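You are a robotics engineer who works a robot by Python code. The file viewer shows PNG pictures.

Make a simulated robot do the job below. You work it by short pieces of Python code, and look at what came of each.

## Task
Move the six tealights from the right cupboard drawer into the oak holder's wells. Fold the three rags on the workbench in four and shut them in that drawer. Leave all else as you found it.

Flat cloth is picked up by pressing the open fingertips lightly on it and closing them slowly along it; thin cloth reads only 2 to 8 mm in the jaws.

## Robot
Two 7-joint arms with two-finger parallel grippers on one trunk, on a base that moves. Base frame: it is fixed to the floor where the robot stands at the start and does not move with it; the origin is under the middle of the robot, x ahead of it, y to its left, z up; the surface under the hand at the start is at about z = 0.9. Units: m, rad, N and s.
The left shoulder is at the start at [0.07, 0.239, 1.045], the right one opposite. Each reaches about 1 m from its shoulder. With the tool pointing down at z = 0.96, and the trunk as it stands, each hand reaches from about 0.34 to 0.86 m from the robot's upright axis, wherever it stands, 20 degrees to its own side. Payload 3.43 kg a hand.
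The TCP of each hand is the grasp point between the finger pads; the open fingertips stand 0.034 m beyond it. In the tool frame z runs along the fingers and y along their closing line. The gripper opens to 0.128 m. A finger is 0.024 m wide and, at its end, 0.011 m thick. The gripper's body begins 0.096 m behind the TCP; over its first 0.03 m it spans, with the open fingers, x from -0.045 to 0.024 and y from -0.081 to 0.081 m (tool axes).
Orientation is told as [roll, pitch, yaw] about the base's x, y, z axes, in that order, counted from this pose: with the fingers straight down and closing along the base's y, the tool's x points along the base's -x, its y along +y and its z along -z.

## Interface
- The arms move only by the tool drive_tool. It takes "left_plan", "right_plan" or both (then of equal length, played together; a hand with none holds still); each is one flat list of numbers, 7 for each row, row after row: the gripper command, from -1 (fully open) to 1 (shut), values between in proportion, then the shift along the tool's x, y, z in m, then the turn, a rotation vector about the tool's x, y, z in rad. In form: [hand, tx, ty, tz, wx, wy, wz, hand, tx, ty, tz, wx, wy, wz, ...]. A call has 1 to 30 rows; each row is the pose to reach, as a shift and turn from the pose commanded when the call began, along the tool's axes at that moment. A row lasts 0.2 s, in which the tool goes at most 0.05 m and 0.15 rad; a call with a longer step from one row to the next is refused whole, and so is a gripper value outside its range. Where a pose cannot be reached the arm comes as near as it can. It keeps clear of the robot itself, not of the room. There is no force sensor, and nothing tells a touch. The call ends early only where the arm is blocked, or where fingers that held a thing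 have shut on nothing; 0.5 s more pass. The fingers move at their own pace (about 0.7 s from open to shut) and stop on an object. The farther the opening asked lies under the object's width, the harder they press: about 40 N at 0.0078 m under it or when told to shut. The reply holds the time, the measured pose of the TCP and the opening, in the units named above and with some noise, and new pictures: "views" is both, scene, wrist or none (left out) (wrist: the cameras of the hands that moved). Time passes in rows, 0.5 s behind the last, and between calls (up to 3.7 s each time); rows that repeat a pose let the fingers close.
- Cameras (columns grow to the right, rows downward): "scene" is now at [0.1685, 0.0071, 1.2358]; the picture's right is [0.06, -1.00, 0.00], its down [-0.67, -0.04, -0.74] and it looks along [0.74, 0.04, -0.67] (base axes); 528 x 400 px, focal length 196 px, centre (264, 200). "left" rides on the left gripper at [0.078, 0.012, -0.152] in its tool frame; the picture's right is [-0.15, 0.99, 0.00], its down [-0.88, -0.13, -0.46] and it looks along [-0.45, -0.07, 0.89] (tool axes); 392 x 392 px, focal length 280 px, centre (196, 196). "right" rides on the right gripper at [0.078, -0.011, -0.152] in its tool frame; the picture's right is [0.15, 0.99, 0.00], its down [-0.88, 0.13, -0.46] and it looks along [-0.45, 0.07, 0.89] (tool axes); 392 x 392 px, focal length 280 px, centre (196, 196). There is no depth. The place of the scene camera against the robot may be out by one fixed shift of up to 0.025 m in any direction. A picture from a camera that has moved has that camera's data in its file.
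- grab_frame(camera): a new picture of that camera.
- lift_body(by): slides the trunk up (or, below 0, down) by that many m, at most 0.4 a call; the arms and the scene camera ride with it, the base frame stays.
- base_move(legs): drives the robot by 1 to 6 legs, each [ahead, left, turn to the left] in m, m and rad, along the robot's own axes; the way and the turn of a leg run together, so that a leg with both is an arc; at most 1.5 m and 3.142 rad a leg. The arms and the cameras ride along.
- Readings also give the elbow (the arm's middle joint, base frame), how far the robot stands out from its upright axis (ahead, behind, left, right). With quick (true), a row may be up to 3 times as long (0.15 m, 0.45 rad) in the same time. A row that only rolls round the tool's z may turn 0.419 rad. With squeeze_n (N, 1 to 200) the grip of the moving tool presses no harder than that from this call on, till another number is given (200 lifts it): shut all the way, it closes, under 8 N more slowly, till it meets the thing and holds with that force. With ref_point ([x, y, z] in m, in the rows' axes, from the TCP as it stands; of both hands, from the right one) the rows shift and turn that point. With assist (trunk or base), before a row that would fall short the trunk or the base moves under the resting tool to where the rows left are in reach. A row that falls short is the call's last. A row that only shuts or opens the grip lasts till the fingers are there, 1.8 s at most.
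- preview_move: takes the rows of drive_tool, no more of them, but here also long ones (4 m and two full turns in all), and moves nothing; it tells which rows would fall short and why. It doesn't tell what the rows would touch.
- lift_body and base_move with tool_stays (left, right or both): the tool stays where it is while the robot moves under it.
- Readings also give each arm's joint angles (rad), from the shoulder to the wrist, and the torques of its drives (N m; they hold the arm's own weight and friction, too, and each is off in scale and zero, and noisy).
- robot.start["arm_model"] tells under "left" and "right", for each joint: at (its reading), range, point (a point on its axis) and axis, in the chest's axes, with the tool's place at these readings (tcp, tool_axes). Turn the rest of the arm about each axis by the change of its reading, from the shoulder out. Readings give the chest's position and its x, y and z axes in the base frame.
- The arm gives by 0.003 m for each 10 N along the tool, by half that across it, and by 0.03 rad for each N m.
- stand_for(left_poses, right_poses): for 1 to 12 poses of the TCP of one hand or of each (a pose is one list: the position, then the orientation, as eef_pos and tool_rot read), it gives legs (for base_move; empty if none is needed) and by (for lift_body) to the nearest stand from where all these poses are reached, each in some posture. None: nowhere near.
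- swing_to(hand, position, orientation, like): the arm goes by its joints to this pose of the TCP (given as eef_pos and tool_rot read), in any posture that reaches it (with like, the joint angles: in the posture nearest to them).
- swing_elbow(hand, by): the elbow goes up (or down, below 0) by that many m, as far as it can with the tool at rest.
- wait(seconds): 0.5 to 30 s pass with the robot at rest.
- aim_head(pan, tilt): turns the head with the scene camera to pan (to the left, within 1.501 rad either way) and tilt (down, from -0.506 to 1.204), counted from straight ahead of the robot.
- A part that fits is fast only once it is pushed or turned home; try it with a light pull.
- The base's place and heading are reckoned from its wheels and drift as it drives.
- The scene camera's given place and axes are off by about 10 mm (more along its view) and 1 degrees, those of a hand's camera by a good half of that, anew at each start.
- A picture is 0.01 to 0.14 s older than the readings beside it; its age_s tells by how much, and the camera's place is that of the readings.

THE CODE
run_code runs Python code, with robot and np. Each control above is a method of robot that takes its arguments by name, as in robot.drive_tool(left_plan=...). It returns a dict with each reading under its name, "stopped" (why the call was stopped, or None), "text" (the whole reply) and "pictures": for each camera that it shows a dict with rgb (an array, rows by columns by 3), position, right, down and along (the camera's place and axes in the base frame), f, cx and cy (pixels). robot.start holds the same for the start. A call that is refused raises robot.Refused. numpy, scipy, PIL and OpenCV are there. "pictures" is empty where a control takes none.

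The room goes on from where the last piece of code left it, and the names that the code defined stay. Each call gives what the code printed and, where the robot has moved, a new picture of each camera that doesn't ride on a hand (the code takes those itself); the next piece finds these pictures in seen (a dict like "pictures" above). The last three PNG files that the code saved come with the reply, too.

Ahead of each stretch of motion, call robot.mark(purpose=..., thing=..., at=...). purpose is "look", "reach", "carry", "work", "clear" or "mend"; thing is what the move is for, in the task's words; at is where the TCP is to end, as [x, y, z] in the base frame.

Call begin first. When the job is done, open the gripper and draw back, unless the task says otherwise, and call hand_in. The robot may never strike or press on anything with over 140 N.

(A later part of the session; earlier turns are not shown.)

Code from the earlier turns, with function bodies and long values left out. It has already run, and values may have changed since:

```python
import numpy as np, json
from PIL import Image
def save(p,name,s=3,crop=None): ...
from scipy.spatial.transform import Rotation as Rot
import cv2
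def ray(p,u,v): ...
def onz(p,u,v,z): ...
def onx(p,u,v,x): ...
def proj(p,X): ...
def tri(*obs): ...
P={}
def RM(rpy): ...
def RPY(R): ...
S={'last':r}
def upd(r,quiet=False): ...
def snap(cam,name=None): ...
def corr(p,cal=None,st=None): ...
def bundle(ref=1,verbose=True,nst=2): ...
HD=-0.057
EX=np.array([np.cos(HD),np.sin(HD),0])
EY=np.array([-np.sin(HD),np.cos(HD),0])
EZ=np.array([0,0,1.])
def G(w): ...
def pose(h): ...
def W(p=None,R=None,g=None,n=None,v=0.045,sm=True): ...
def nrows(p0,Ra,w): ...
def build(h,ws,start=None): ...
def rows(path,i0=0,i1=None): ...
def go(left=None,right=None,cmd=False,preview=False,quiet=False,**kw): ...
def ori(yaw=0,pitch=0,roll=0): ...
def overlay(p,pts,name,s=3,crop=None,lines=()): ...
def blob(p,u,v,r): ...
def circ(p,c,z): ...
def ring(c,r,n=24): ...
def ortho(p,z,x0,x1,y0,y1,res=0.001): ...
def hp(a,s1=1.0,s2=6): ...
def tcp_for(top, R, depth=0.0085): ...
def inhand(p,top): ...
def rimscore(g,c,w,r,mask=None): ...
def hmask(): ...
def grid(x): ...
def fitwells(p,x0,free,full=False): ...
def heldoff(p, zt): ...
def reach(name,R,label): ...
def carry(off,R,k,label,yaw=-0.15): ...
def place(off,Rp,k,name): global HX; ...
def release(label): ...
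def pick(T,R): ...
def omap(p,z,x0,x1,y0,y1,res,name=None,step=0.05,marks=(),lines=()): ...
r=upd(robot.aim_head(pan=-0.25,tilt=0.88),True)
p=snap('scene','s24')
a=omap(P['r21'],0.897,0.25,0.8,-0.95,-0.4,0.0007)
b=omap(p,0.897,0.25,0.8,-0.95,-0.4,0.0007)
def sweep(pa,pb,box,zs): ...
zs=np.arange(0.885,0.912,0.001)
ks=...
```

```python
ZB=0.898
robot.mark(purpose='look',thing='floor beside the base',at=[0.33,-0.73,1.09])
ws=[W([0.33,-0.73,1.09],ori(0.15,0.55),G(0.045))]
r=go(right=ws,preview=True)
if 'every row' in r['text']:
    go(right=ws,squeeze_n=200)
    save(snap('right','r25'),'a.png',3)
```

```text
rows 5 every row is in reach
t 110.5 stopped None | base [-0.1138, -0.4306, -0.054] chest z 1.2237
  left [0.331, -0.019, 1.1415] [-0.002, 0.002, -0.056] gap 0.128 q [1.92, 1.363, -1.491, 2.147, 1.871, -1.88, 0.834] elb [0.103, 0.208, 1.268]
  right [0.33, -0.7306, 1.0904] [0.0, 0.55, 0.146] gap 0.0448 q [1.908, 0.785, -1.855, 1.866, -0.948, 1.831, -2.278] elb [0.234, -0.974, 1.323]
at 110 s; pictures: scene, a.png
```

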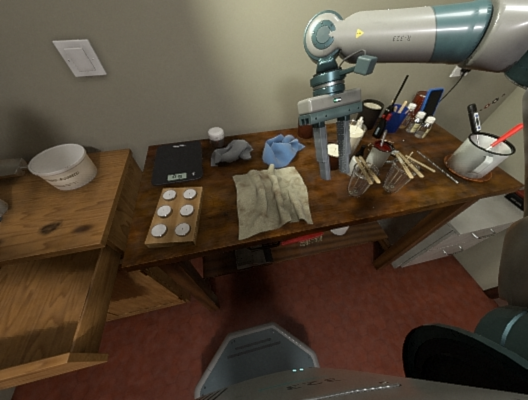

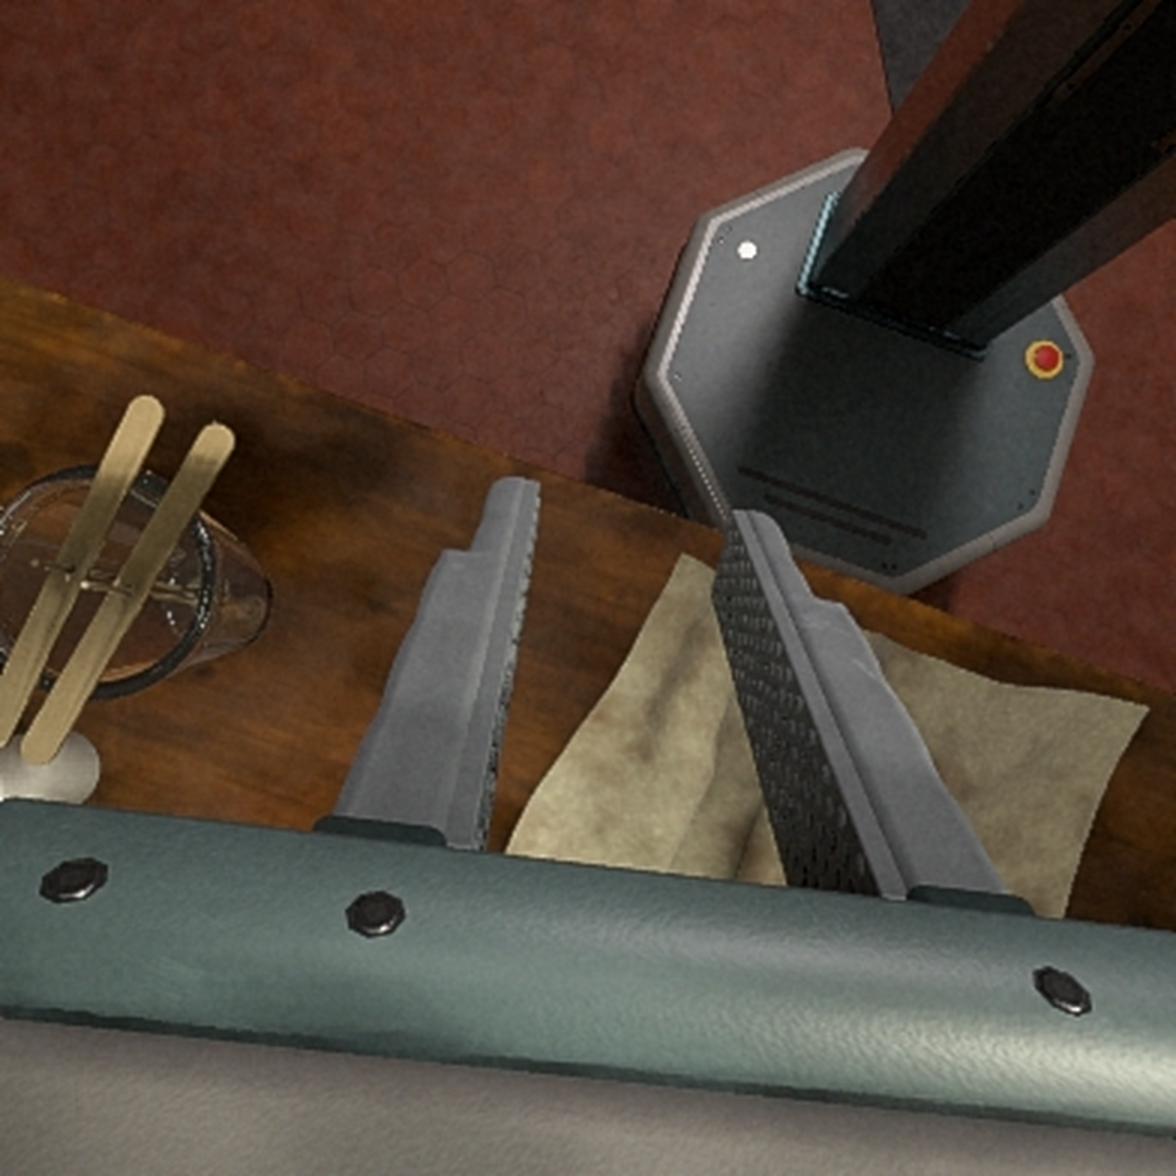

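```python
c=corr(P['r25']);print(onz(c,872/3,2/3,0),onz(c,892/3,113/3,0),onz(c,960/3,5/3,0),'base corner',onz(c,862/3,150/3,0.2),onz(c,700/3,217/3,0.2))
im=np.asarray(P['r25']['rgb'])[0:90,250:392].astype(np.float32);Image.fromarray(np.clip(im*2.2,0,255).astype(np.uint8)).resize((142*7,90*7),Image.LANCZOS).save('a.png')
# midpoints of the side edges
c=corr(P['r21'])
def polymid(pts):
    pts=np.array(pts);d=np.r_[0,np.cumsum(np.linalg.norm(np.diff(pts,axis=0),axis=1))];return np.array([np.interp(d[-1]/2,d,pts[:,i]) for i in range(3)]),d[-1]
Le=[onz(c,u/3,v/3,ZB+0.001) for u,v in((1132,90),(1080,183),(1028,290),(985,400),(952,462),(930,530),(916,597))]
Re=[onz(c,u/3,v/3,ZB+0.001) for u,v in((622,20),(603,95),(578,175),(545,255),(518,325),(506,430),(507,547))]
print(np.array(Le),np.array(Re),polymid(Le),polymid(Re))
```

```text
[-0.8143 -0.5087  0.    ] [-0.6416 -0.4306  0.    ] [-0.8568 -0.3673  0.    ] base corner [-0.4219 -0.5077  0.2   ] [-0.2643 -0.6936  0.2   ]
[[ 0.2964 -0.477   0.899 ]
 [ 0.3332 -0.4867  0.899 ]
 [ 0.3796 -0.4953  0.899 ]
 [ 0.4326 -0.5     0.899 ]
 [ 0.4658 -0.5075  0.899 ]
 [ 0.5043 -0.5086  0.899 ]
 [ 0.5451 -0.5056  0.899 ]] [[ 0.2887 -0.6972  0.899 ]
 [ 0.3164 -0.7027  0.899 ]
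 [ 0.3482 -0.7111  0.899 ]
 [ 0.383  -0.724   0.899 ]
 [ 0.4158 -0.7352  0.899 ]
 [ 0.4686 -0.7391  0.899 ]
 [ 0.5346 -0.7361  0.899 ]] (array([ 0.4201, -0.4989,  0.899 ]), np.float64(0.2519145448354294)) (array([ 0.4092, -0.7329,  0.899 ]), np.float64(0.25184911009625427))
at 110 s; pictures: a.png
```

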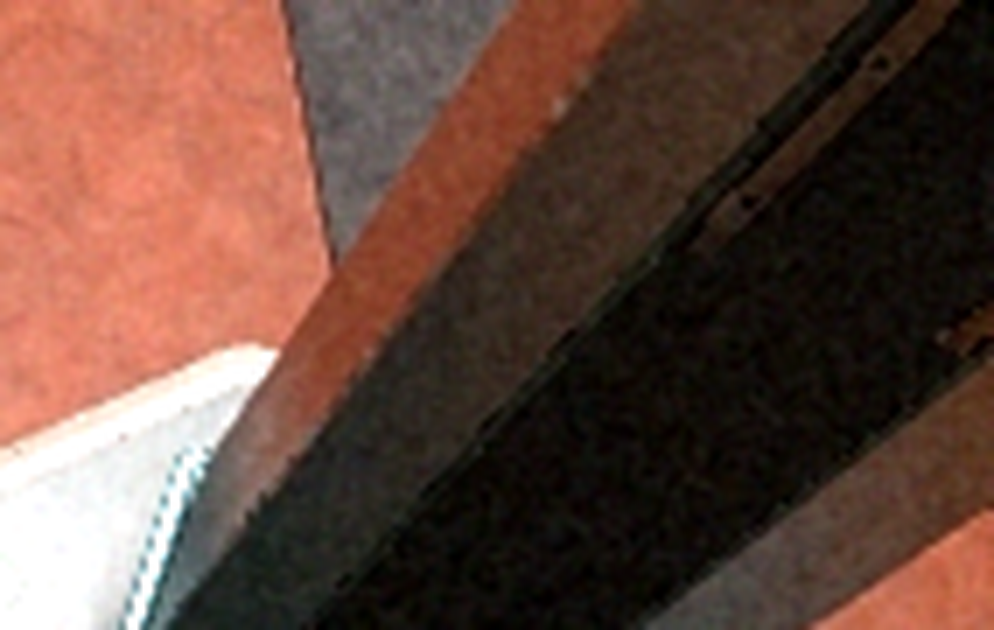

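```python
def tip(xy,z,R): return np.array([xy[0],xy[1],z])-R[:,2]*0.034
RL=ori(-np.pi/2-0.10);RR=ori(np.pi/2-0.2)
gl=tip((0.419,-0.513),ZB,RL);gr=tip((0.412,-0.719),ZB,RR)
Rm=ori(0.15,0.45)@Rot.from_euler('z',-0.6).as_matrix()
wl1=[W([0.36,-0.25,1.09],ori(-0.8),G(0.07),n=6)];wr1=[W([0.37,-0.74,1.04],Rm,n=6)]
wl2=[W(gl+[-0.005,0.03,0.06],RL,G(0.045),n=6),W(gl+EZ*0.025,n=2)];wr2=[W(gr+[-0.003,-0.005,0.06],RR,n=6),W(gr+EZ*0.025,n=2)]
r=go(left=wl1+wl2,right=wr1+wr2,preview=True)
if 'every row' in r['text']:
    robot.mark(purpose='reach',thing='cream rag',at=[float(a) for a in gr])
    go(left=wl1,right=wr1,quiet=True,squeeze_n=200)
    save(snap('right','r26'),'a.png',3)
    go(left=wl2,right=wr2)
    overlay(snap('right','r27'),[gr-EZ*0.034],'b.png',2);overlay(snap('left','l27'),[gl-EZ*0.034],'c.png',2)
```

```text
rows 15 right hand would fall short: row 9, 10, 11, 12, 13, 14, 15 (row 9: joint 6, 7 at its end (1 is at the shoulder); short by 0.013 m and 0.14 rad; another posture of the arm reaches the last pose; with assist the robot looks for a place from which the rows are in reach)
at 110 s; pictures: scene
```

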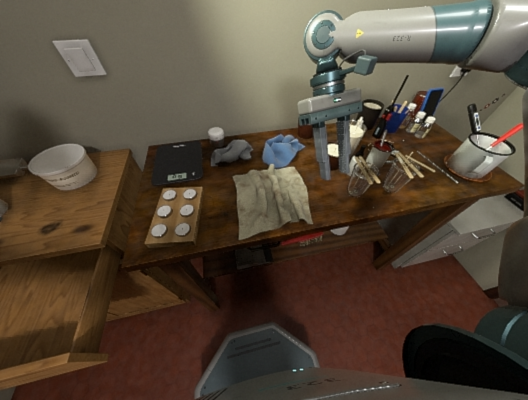

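```python
RR=ori(-np.pi/2-0.2)
Rm=ori(0.1,0.55)@Rot.from_euler('z',0.45).as_matrix()
wl1=[W([0.35,-0.17,1.11],ori(-0.6),G(0.09),n=4)];wr1=[W([0.35,-0.70,1.05],Rm,n=4)]
wl2=[W(gl+[-0.005,0.04,0.06],RL,G(0.045),n=9),W(gl+EZ*0.025,n=2)];wr2=[W(gr+[-0.003,0,0.06],RR,n=9),W(gr+EZ*0.025,n=2)]
r=go(left=wl1+wl2,right=wr1+wr2,preview=True)
if 'every row' in r['text']:
    robot.mark(purpose='reach',thing='cream rag',at=[float(a) for a in gr])
    go(left=wl1,right=wr1,quiet=True,squeeze_n=200)
    save(snap('right','r26'),'a.png',3)
    go(left=wl2,right=wr2)
    overlay(snap('right','r27'),[gr-EZ*0.034],'b.png',2);overlay(snap('left','l27'),[gl-EZ*0.034],'c.png',2)
```

```text
rows 17 every row is in reach
t 116.3 stopped None | base [-0.1139, -0.4306, -0.054] chest z 1.2244
  left [0.4189, -0.5124, 0.9565] [0.002, 0.0, -1.67] gap 0.0451 q [1.541, 0.188, -1.613, 1.747, 1.525, -1.529, -0.054] elb [0.396, -0.173, 1.21]
  right [0.4122, -0.7181, 0.9573] [-0.004, 0.0, -1.773] gap 0.0448 q [1.943, 0.782, -2.166, 2.014, -1.463, 1.168, -0.291] elb [0.232, -0.975, 1.325]
at 116 s; pictures: scene, a.png, b.png, c.png
```

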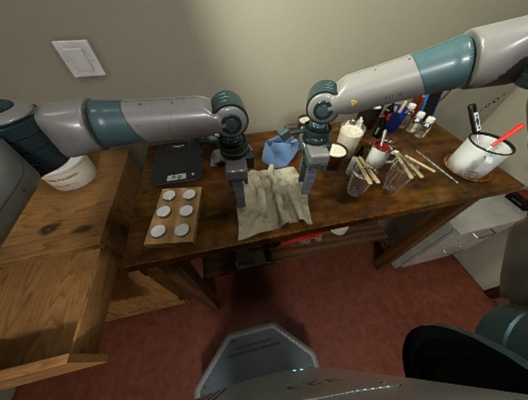

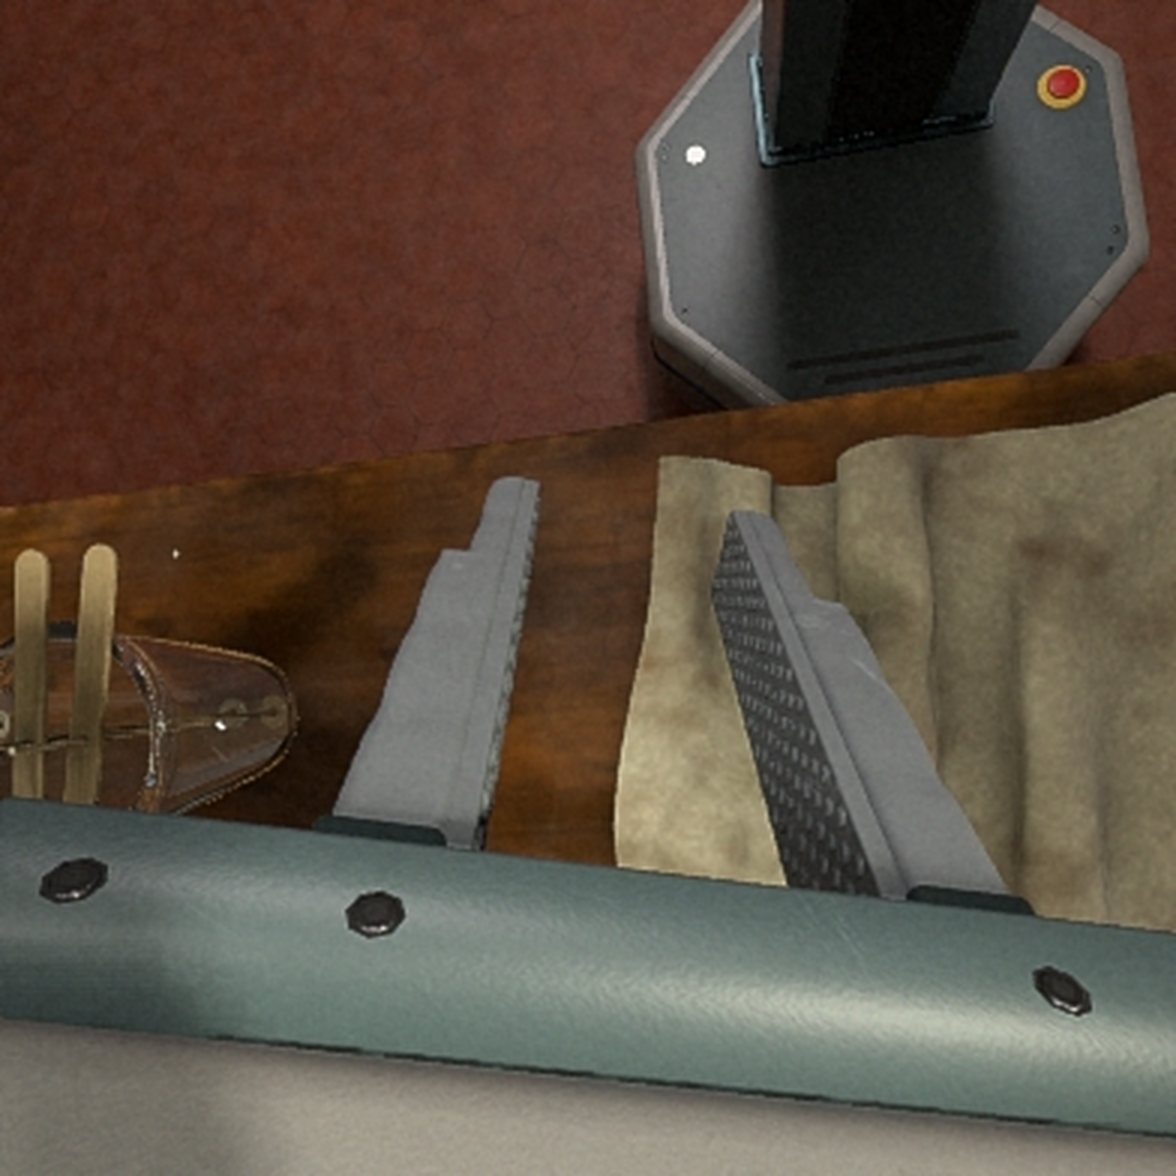

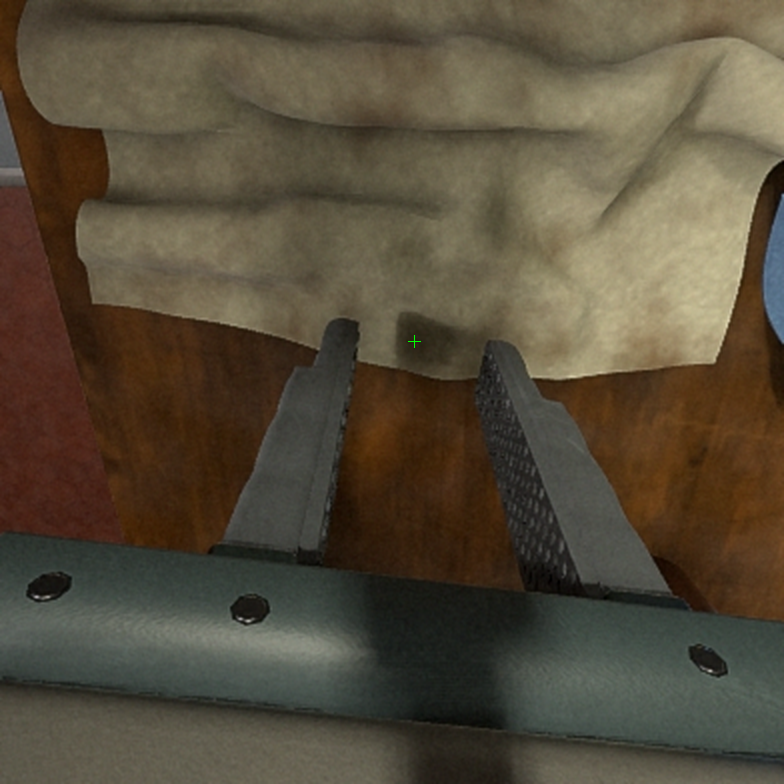

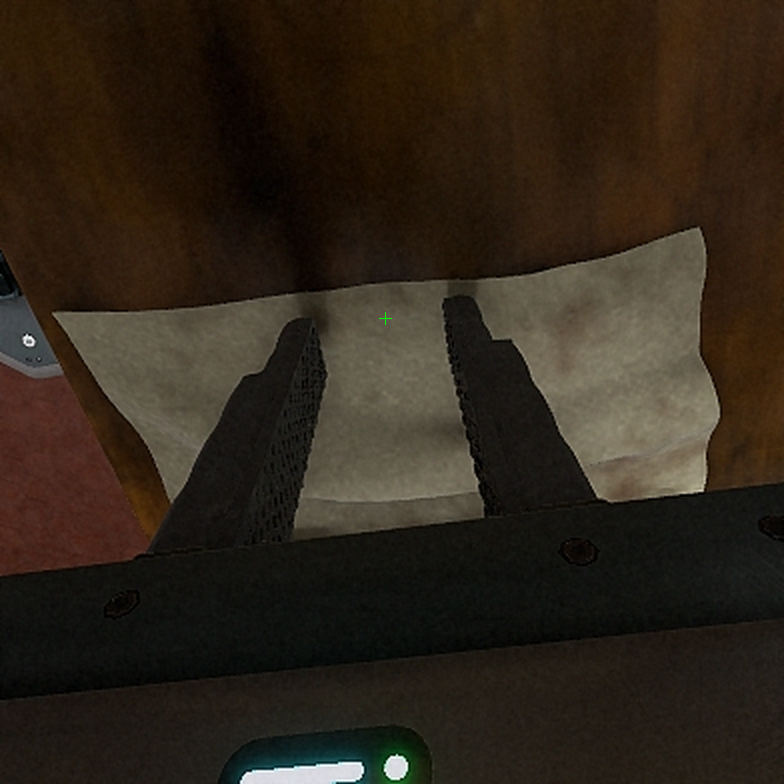

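```python
t0={h:np.array(S['last'][h+'_joint torques']) for h in('left','right')}
gl=tip((0.419,-0.513),ZB-0.001,RL);gr=tip((0.412,-0.719),ZB-0.001,RR)
go(left=[W(gl+EZ*0.008,RL,n=1),W(gl,n=2)],right=[W(gr+EZ*0.008,RR,n=1),W(gr,n=2)])
print(pose('left')[0]-gl,pose('right')[0]-gr)
for h in t0:print(h,np.array(S['last'][h+'_joint torques'])-t0[h])
save(snap('right','r28'),'a.png',2);save(snap('left','l28'),'b.png',2)
```

```text
t 117.2 stopped None | base [-0.1138, -0.4306, -0.054] chest z 1.2248
  left [0.4186, -0.5128, 0.9357] [0.004, 0.002, -1.67] gap 0.0448 q [1.508, 0.185, -1.632, 1.738, 1.492, -1.51, -0.058] elb [0.396, -0.175, 1.197]
  right [0.4117, -0.7187, 0.9354] [0.005, -0.002, -1.773] gap 0.0445 q [1.899, 0.777, -2.176, 2.012, -1.517, 1.14, -0.272] elb [0.237, -0.974, 1.312]
[-0.0004  0.0002  0.0047] [-0.0003  0.0003  0.0044]
left [-4.17 -0.93 -2.92  0.49  0.47 -0.23 -0.01]
right [-3.57  0.27 -2.55 -0.1   0.18 -0.33 -0.08]
at 117 s; pictures: scene, a.png, b.png
```

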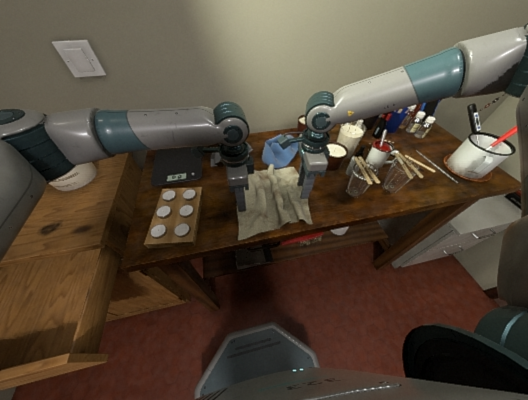

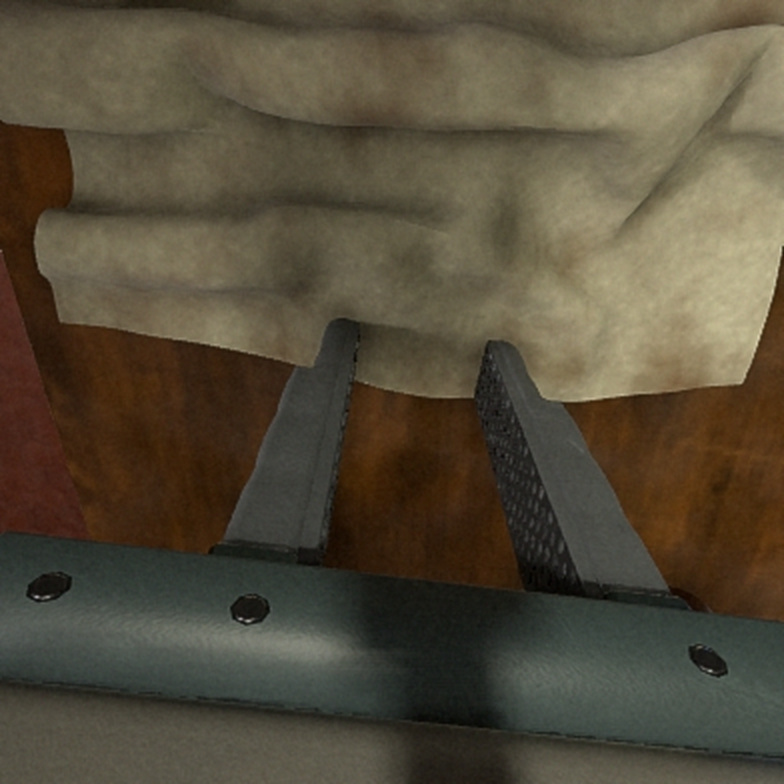

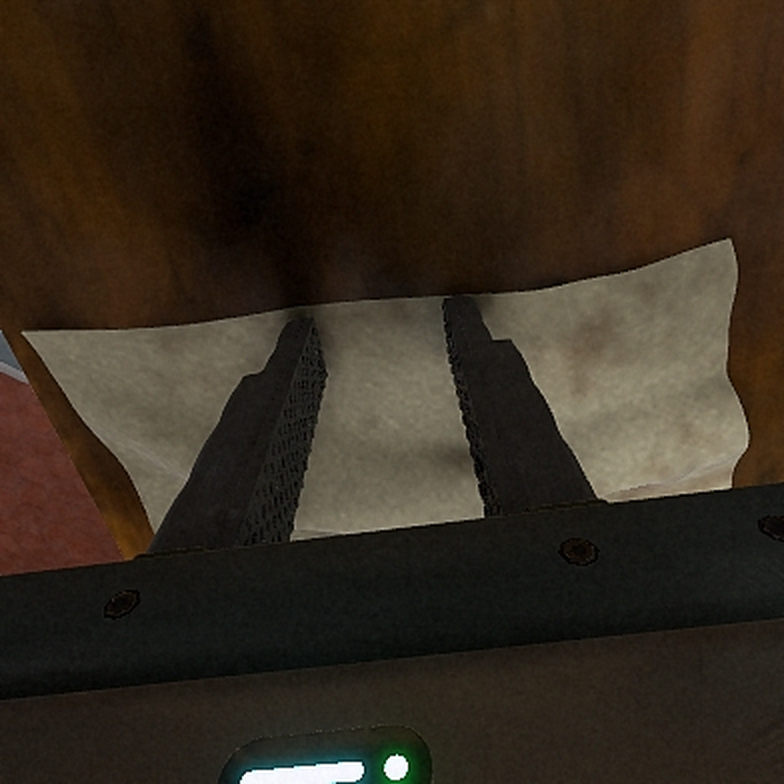

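```python
robot.mark(purpose='work',thing='cream rag (pinch, first fold)',at=[float(a) for a in gr])
cl=lambda:[W(g=G(0.014),n=6),W(g=1,n=1)]
go(left=cl(),right=cl(),cmd=True)
save(snap('right','r29'),'a.png',2);save(snap('left','l29'),'b.png',2);save(snap('scene','s29'),'c.png',6,(200,120,360,260))
```

```text
t 124.8 stopped None | base [-0.1139, -0.4305, -0.054] chest z 1.2234
  left [0.4186, -0.5133, 0.9356] [0.004, 0.0, -1.672] gap 0.0051 q [1.525, 0.183, -1.649, 1.733, 1.508, -1.491, -0.061] elb [0.396, -0.176, 1.202]
  right [0.4119, -0.7181, 0.9355] [0.005, -0.004, -1.768] gap 0.0061 q [1.901, 0.775, -2.175, 2.009, -1.513, 1.143, -0.279] elb [0.237, -0.974, 1.311]
at 125 s; pictures: scene, a.png, b.png, c.png
```

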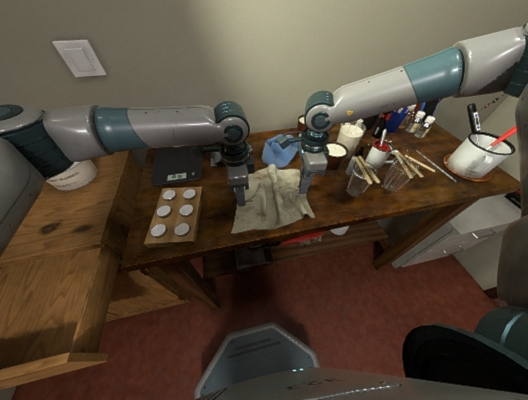

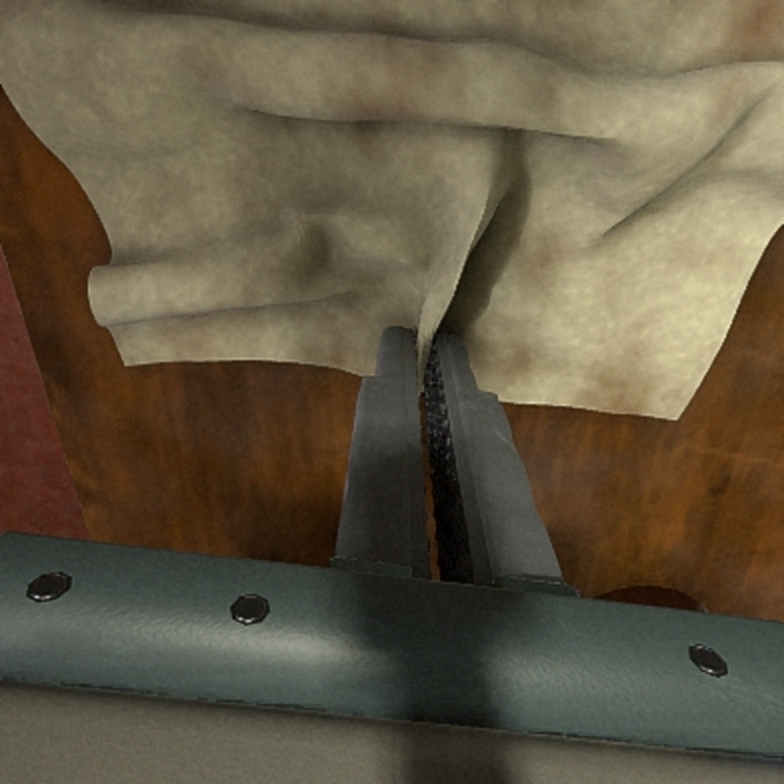

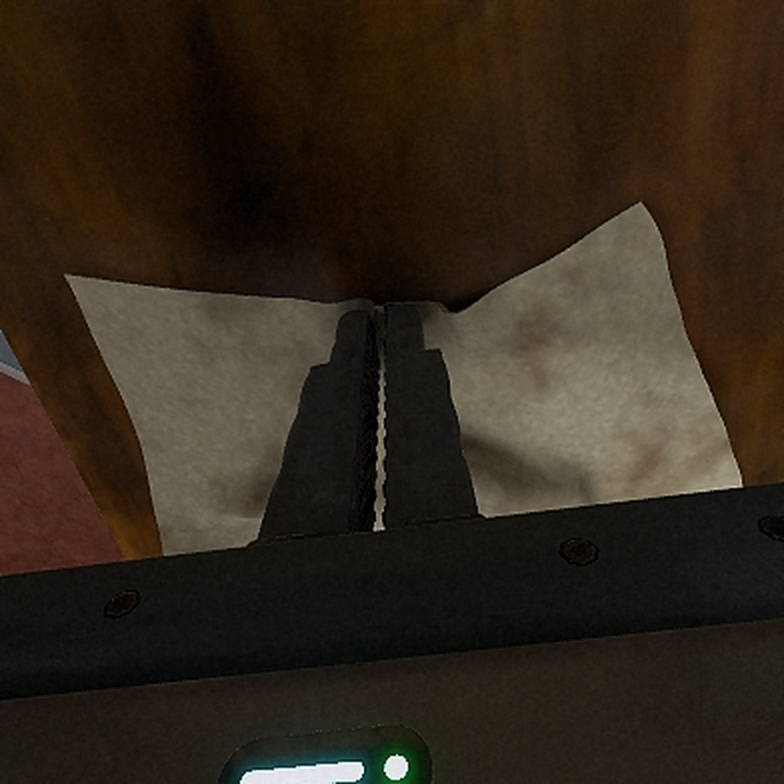

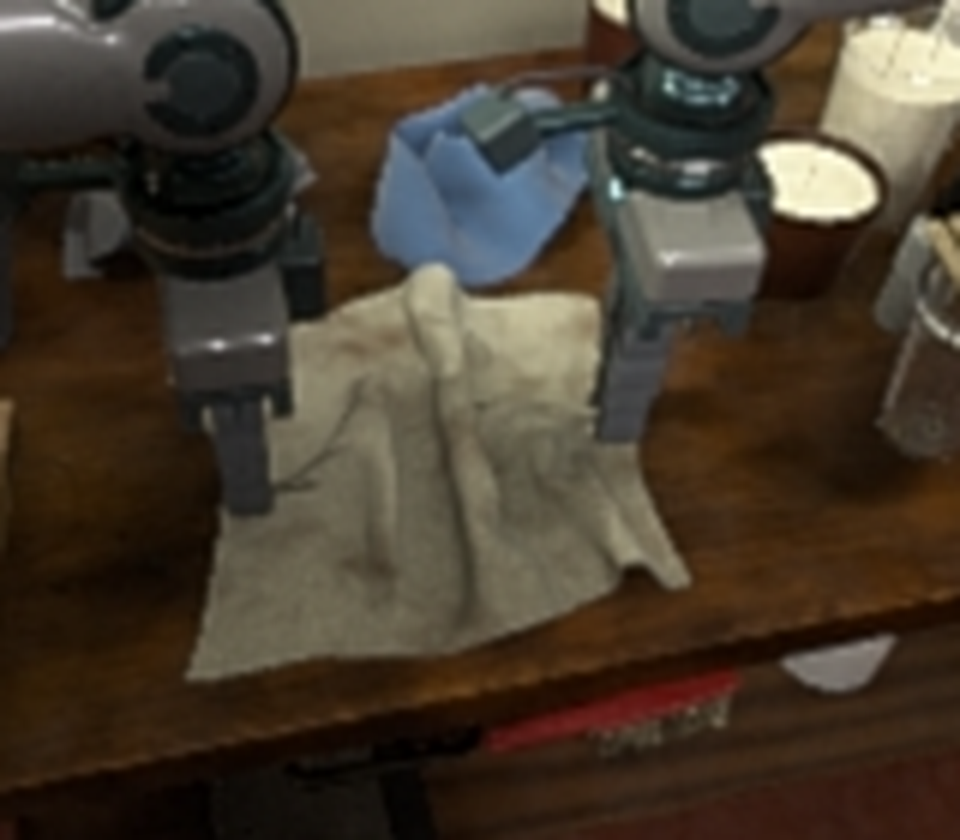

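```python
RY=ori(-np.pi/2+HD)
def two(c,d,z,Rl=None,Rr=None,**k):
    c=np.array([c[0],c[1],z]);return W(c+EY*d/2,Rl,**k),W(c-EY*d/2,Rr,**k)
def go2(pairs,**k): return go(left=[a for a,b in pairs],right=[b for a,b in pairs],**k)
robot.mark(purpose='work',thing='cream rag (first fold)',at=[0.36,-0.73,1.07])
go2([two((0.415,-0.616),0.212,0.975,n=2),two((0.40,-0.616),0.222,1.04,RY,RY,n=3),two((0.37,-0.616),0.224,1.075,n=2)],cmd=True)
save(snap('right','r30'),'a.png',2);save(snap('left','l30'),'b.png',2);save(snap('scene','s30'),'c.png',6,(200,80,400,260))
```

```text
t 127.3 stopped None | base [-0.1139, -0.4306, -0.054] chest z 1.2234
  left [0.376, -0.5048, 1.0755] [0.002, 0.002, -1.63] gap 0.0029 q [1.71, 0.202, -1.485, 1.864, 1.728, -1.641, 0.098] elb [0.391, -0.167, 1.286]
  right [0.362, -0.727, 1.0746] [0.005, -0.003, -1.628] gap 0.0026 q [2.168, 0.883, -2.077, 2.154, -1.283, 1.354, -0.424] elb [0.174, -1.002, 1.376]
at 129 s; pictures: scene, a.png, b.png, c.png
```

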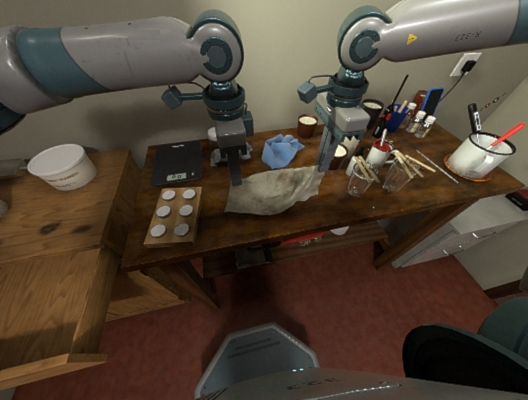

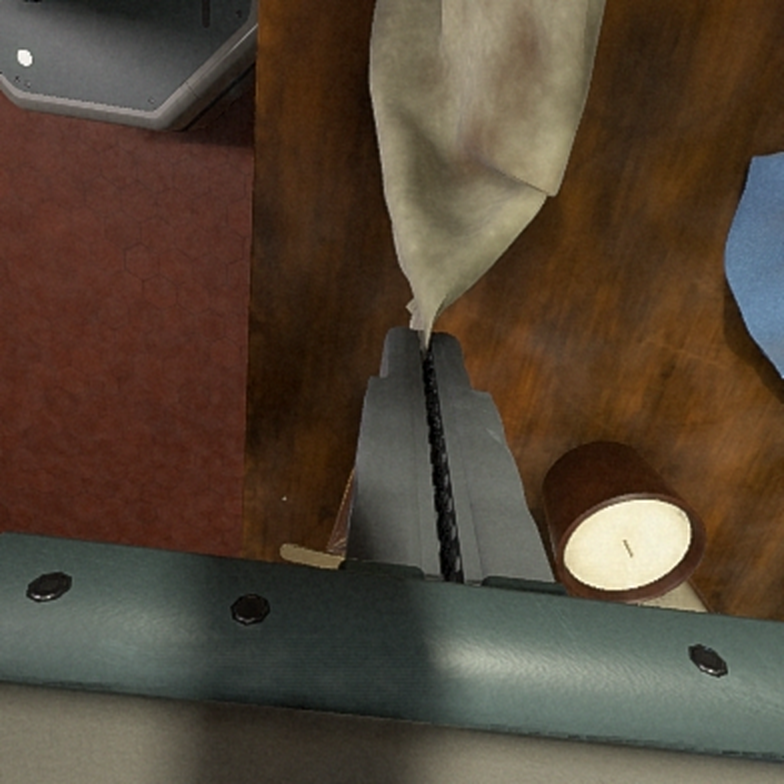

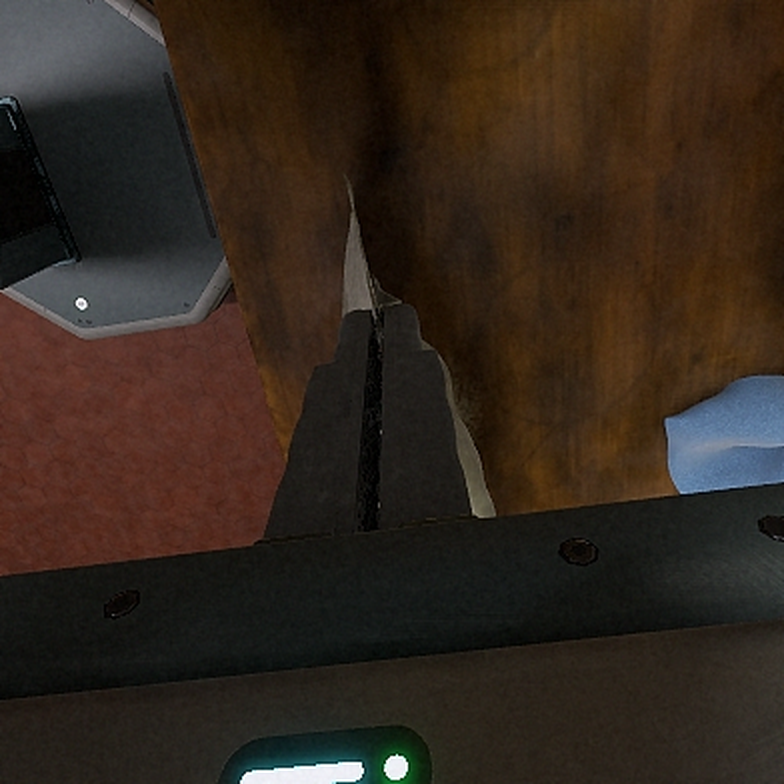

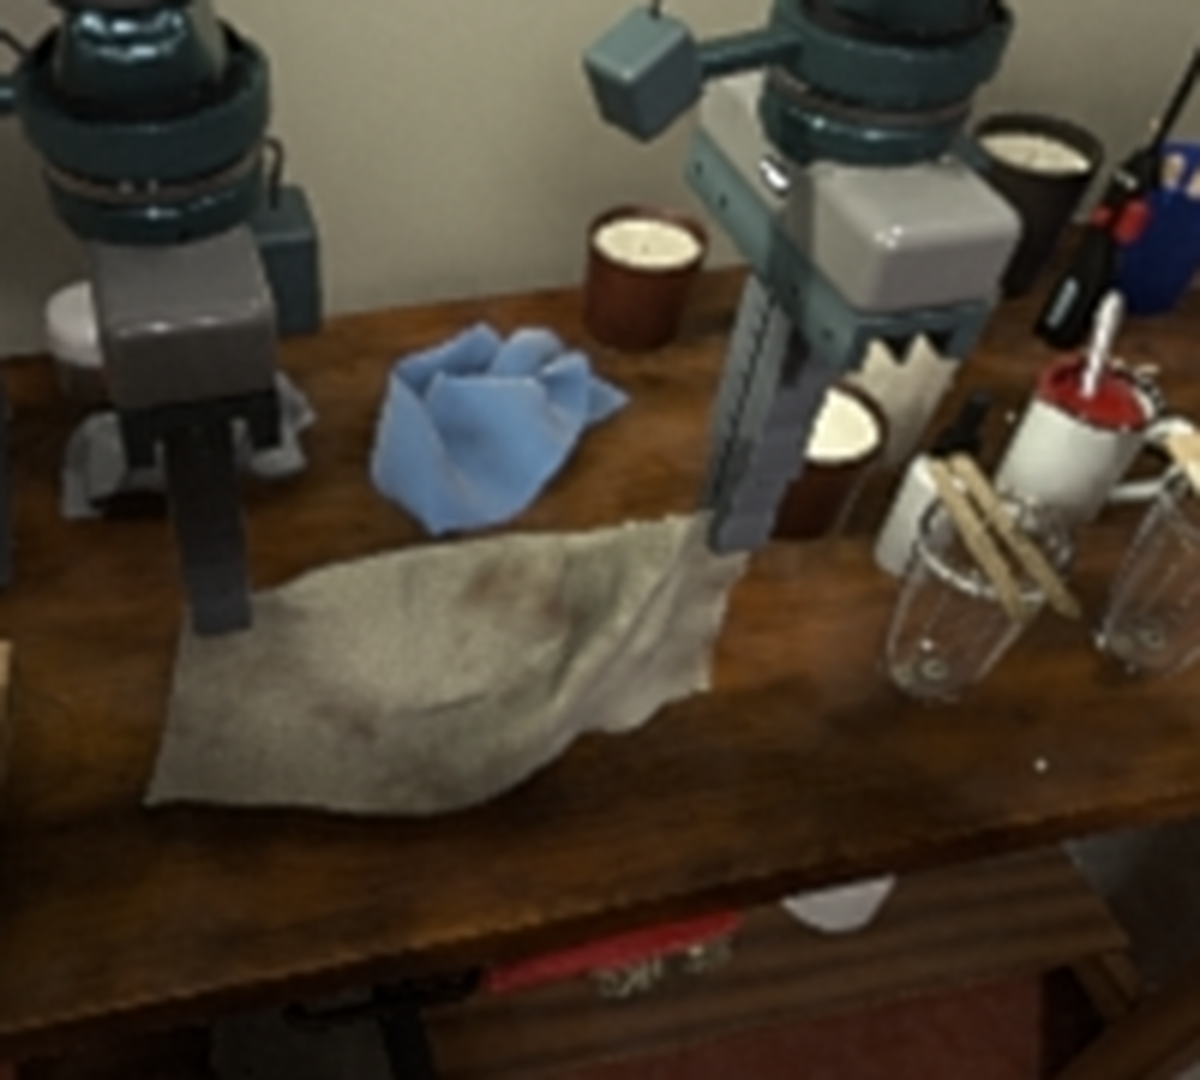

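```python
def tq(): return {h:np.array(S['last'][h+'_joint torques']) for h in('left','right')}
t0=tq()
go2([two((0.37,-0.616),0.236,1.075,n=2)],cmd=True)
print('dist',np.linalg.norm(pose('left')[0]-pose('right')[0]),[tq()[h]-t0[h] for h in t0])
save(snap('right','r31'),'a.png',2);save(snap('left','l31'),'b.png',2);save(snap('scene','s31'),'c.png',6,(200,120,360,240))
```

```text
t 131.0 stopped None | base [-0.1139, -0.4305, -0.054] chest z 1.2237
  left [0.3765, -0.4988, 1.0754] [0.002, 0.002, -1.63] gap 0.0029 q [1.709, 0.216, -1.485, 1.876, 1.728, -1.641, 0.096] elb [0.391, -0.161, 1.285]
  right [0.3621, -0.7332, 1.0737] [0.003, -0.003, -1.628] gap 0.0026 q [2.18, 0.894, -2.096, 2.152, -1.285, 1.351, -0.442] elb [0.17, -1.005, 1.377]
dist 0.23484805726256278 [array([ 0.87,  1.06,  0.79,  0.55,  0.09, -0.15,  0.02]), array([ 0.31,  0.49, -0.86,  0.27,  0.09,  0.23,  0.01])]
at 131 s; pictures: scene, a.png, b.png, c.png
```

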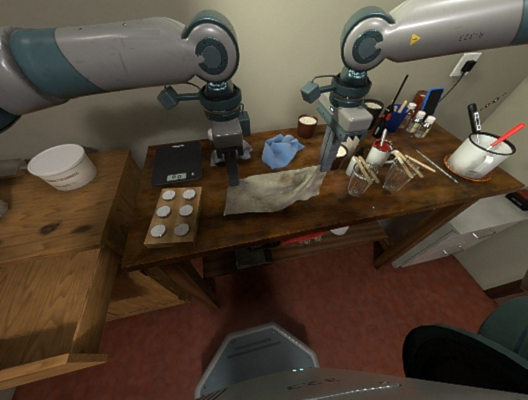

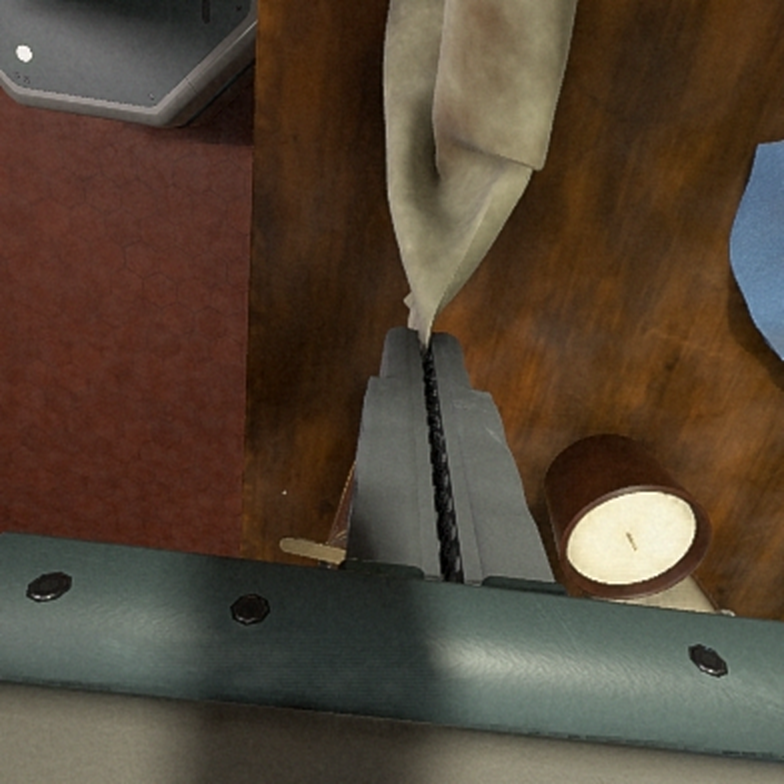

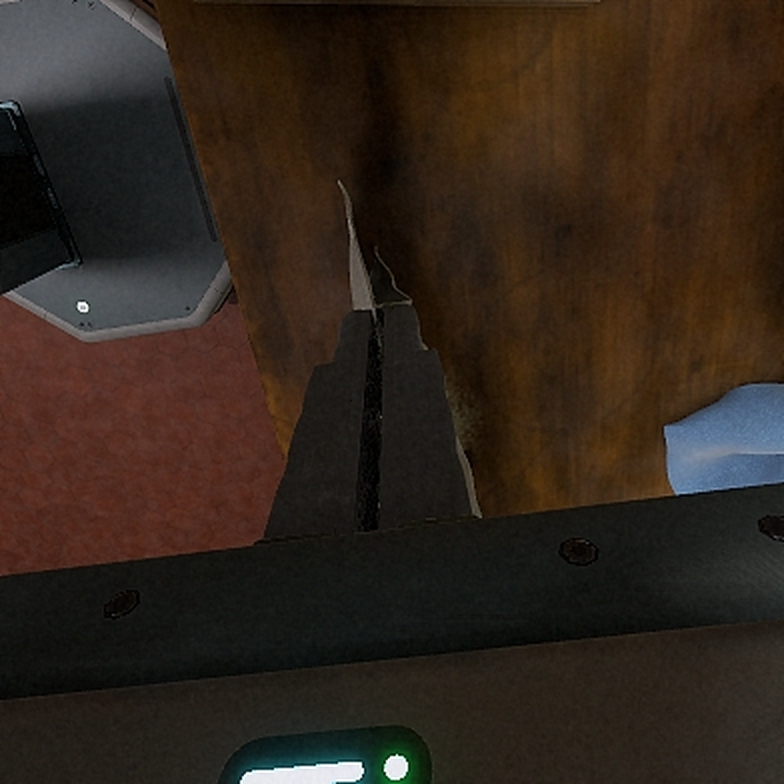

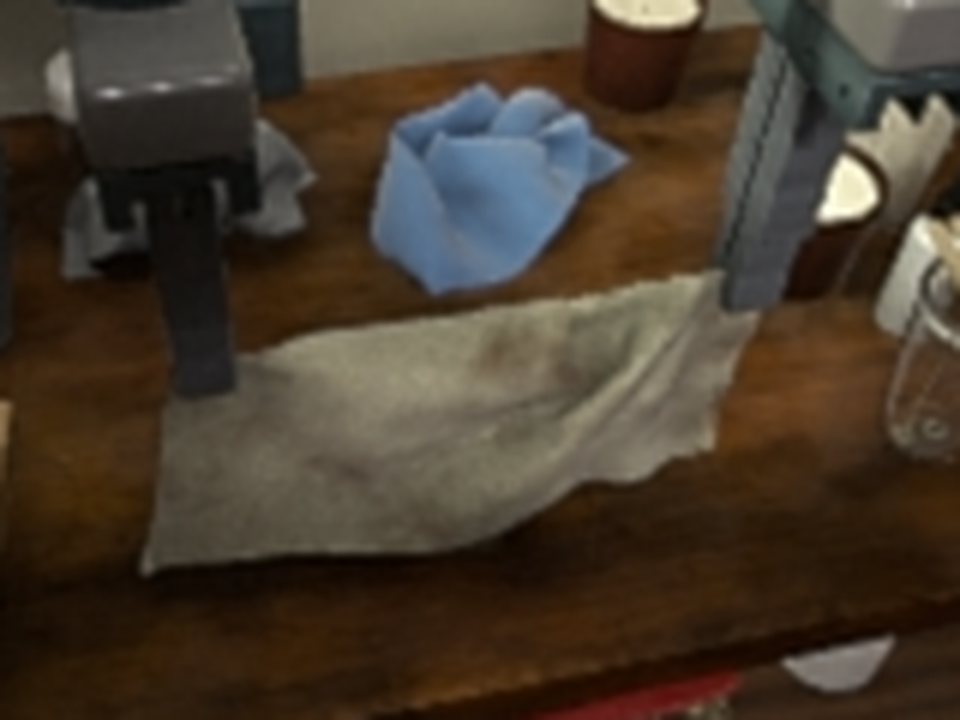

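```python
t0=tq()
go2([two((0.37,-0.616),0.248,1.075,n=2)],cmd=True)
print('dist',np.linalg.norm(pose('left')[0]-pose('right')[0]),[tq()[h]-t0[h] for h in t0])
save(snap('right','r32'),'a.png',2);save(snap('left','l32'),'b.png',2);save(snap('scene','s32'),'c.png',6,(200,120,360,240))
```

```text
t 132.3 stopped None | base [-0.1139, -0.4305, -0.054] chest z 1.2237
  left [0.3771, -0.4929, 1.0747] [0.002, 0.002, -1.63] gap 0.0029 q [1.707, 0.23, -1.484, 1.887, 1.728, -1.642, 0.093] elb [0.391, -0.155, 1.284]
  right [0.362, -0.7394, 1.0741] [0.003, -0.004, -1.63] gap 0.0026 q [2.182, 0.908, -2.098, 2.15, -1.286, 1.358, -0.454] elb [0.165, -1.009, 1.374]
dist 0.24696279071957372 [array([-0.44, -0.4 , -0.27,  0.14,  0.03,  0.  ,  0.03]), array([ 0.24, -0.5 ,  0.5 ,  0.12, -0.13,  0.11, -0.03])]
at 133 s; pictures: scene, a.png, b.png, c.png
```

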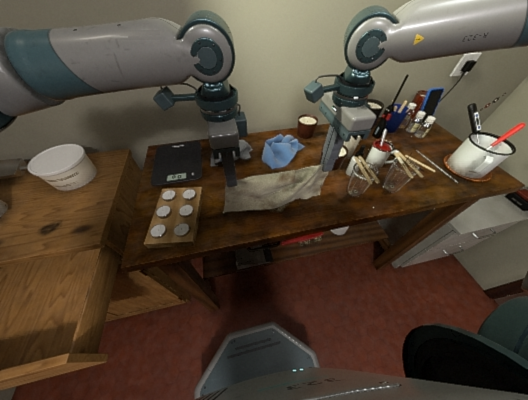

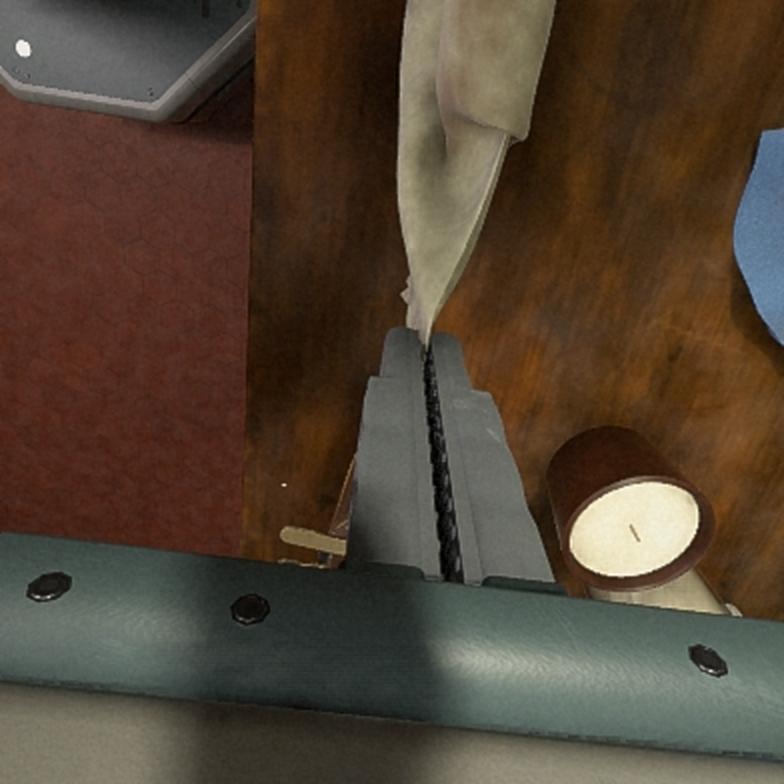

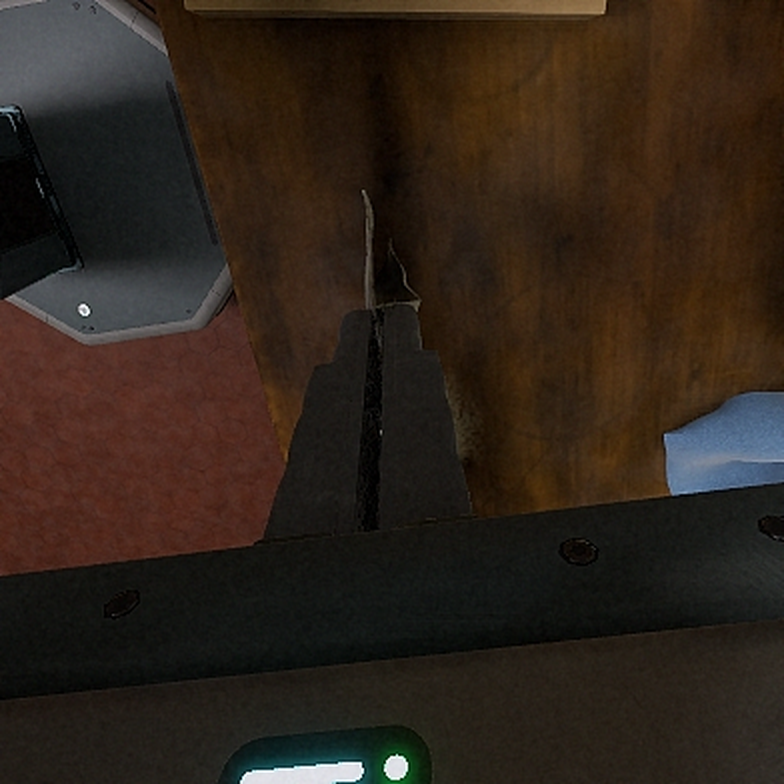

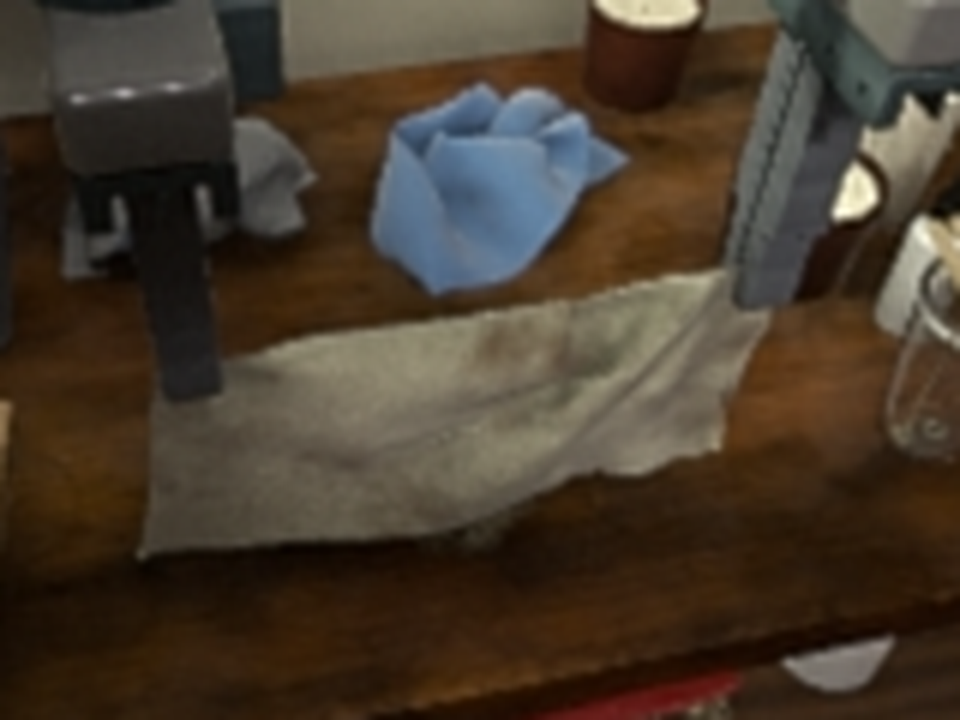

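```python
def vmap(p,c0,name=None,w=0.4,z0=0.85,z1=1.12,res=0.0005,dx=0):
    c=corr(p);ss=np.arange(w/2,-w/2,-res);zs=np.arange(z1,z0,-res);Sg,Z=np.meshgrid(ss,zs)
    X=np.array([c0[0],c0[1],0])+EX*dx+Sg.reshape(-1,1)*EY+Z.reshape(-1,1)*EZ;uv=proj(c,X)-0.5
    im=cv2.remap(np.asarray(p['rgb']).astype(np.uint8),uv[:,0].reshape(Z.shape).astype(np.float32),uv[:,1].reshape(Z.shape).astype(np.float32),cv2.INTER_CUBIC)
    for z in np.arange(np.ceil(z0/0.05)*0.05,z1,0.05):
        r_=int((z1-z)/res);cv2.putText(im,f'{z:.2f}',(2,r_+4),0,0.45,(255,255,0),1)
        for s_ in np.arange(-0.15,0.16,0.05): cv2.drawMarker(im,(int((w/2-s_)/res),r_),(255,255,0),cv2.MARKER_CROSS,6,1)
    if name: Image.fromarray(im).save(name)
    return im
Image.fromarray(np.vstack([np.hstack([vmap(P['s30'],(0.37,-0.616)),vmap(P['s31'],(0.37,-0.616))]),np.hstack([vmap(P['s32'],(0.37,-0.616))]*2)])).save('a.png')
save(P['r32'],'b.png',6,(170,0,310,190));
im=np.asarray(P['l32']['rgb'])[80:270,150:260].astype(np.float32);Image.fromarray(np.clip(im*2,0,255).astype(np.uint8)).resize((110*6,190*6),Image.LANCZOS).save('c.png')
```

```text
at 133 s; pictures: a.png, b.png, c.png
```

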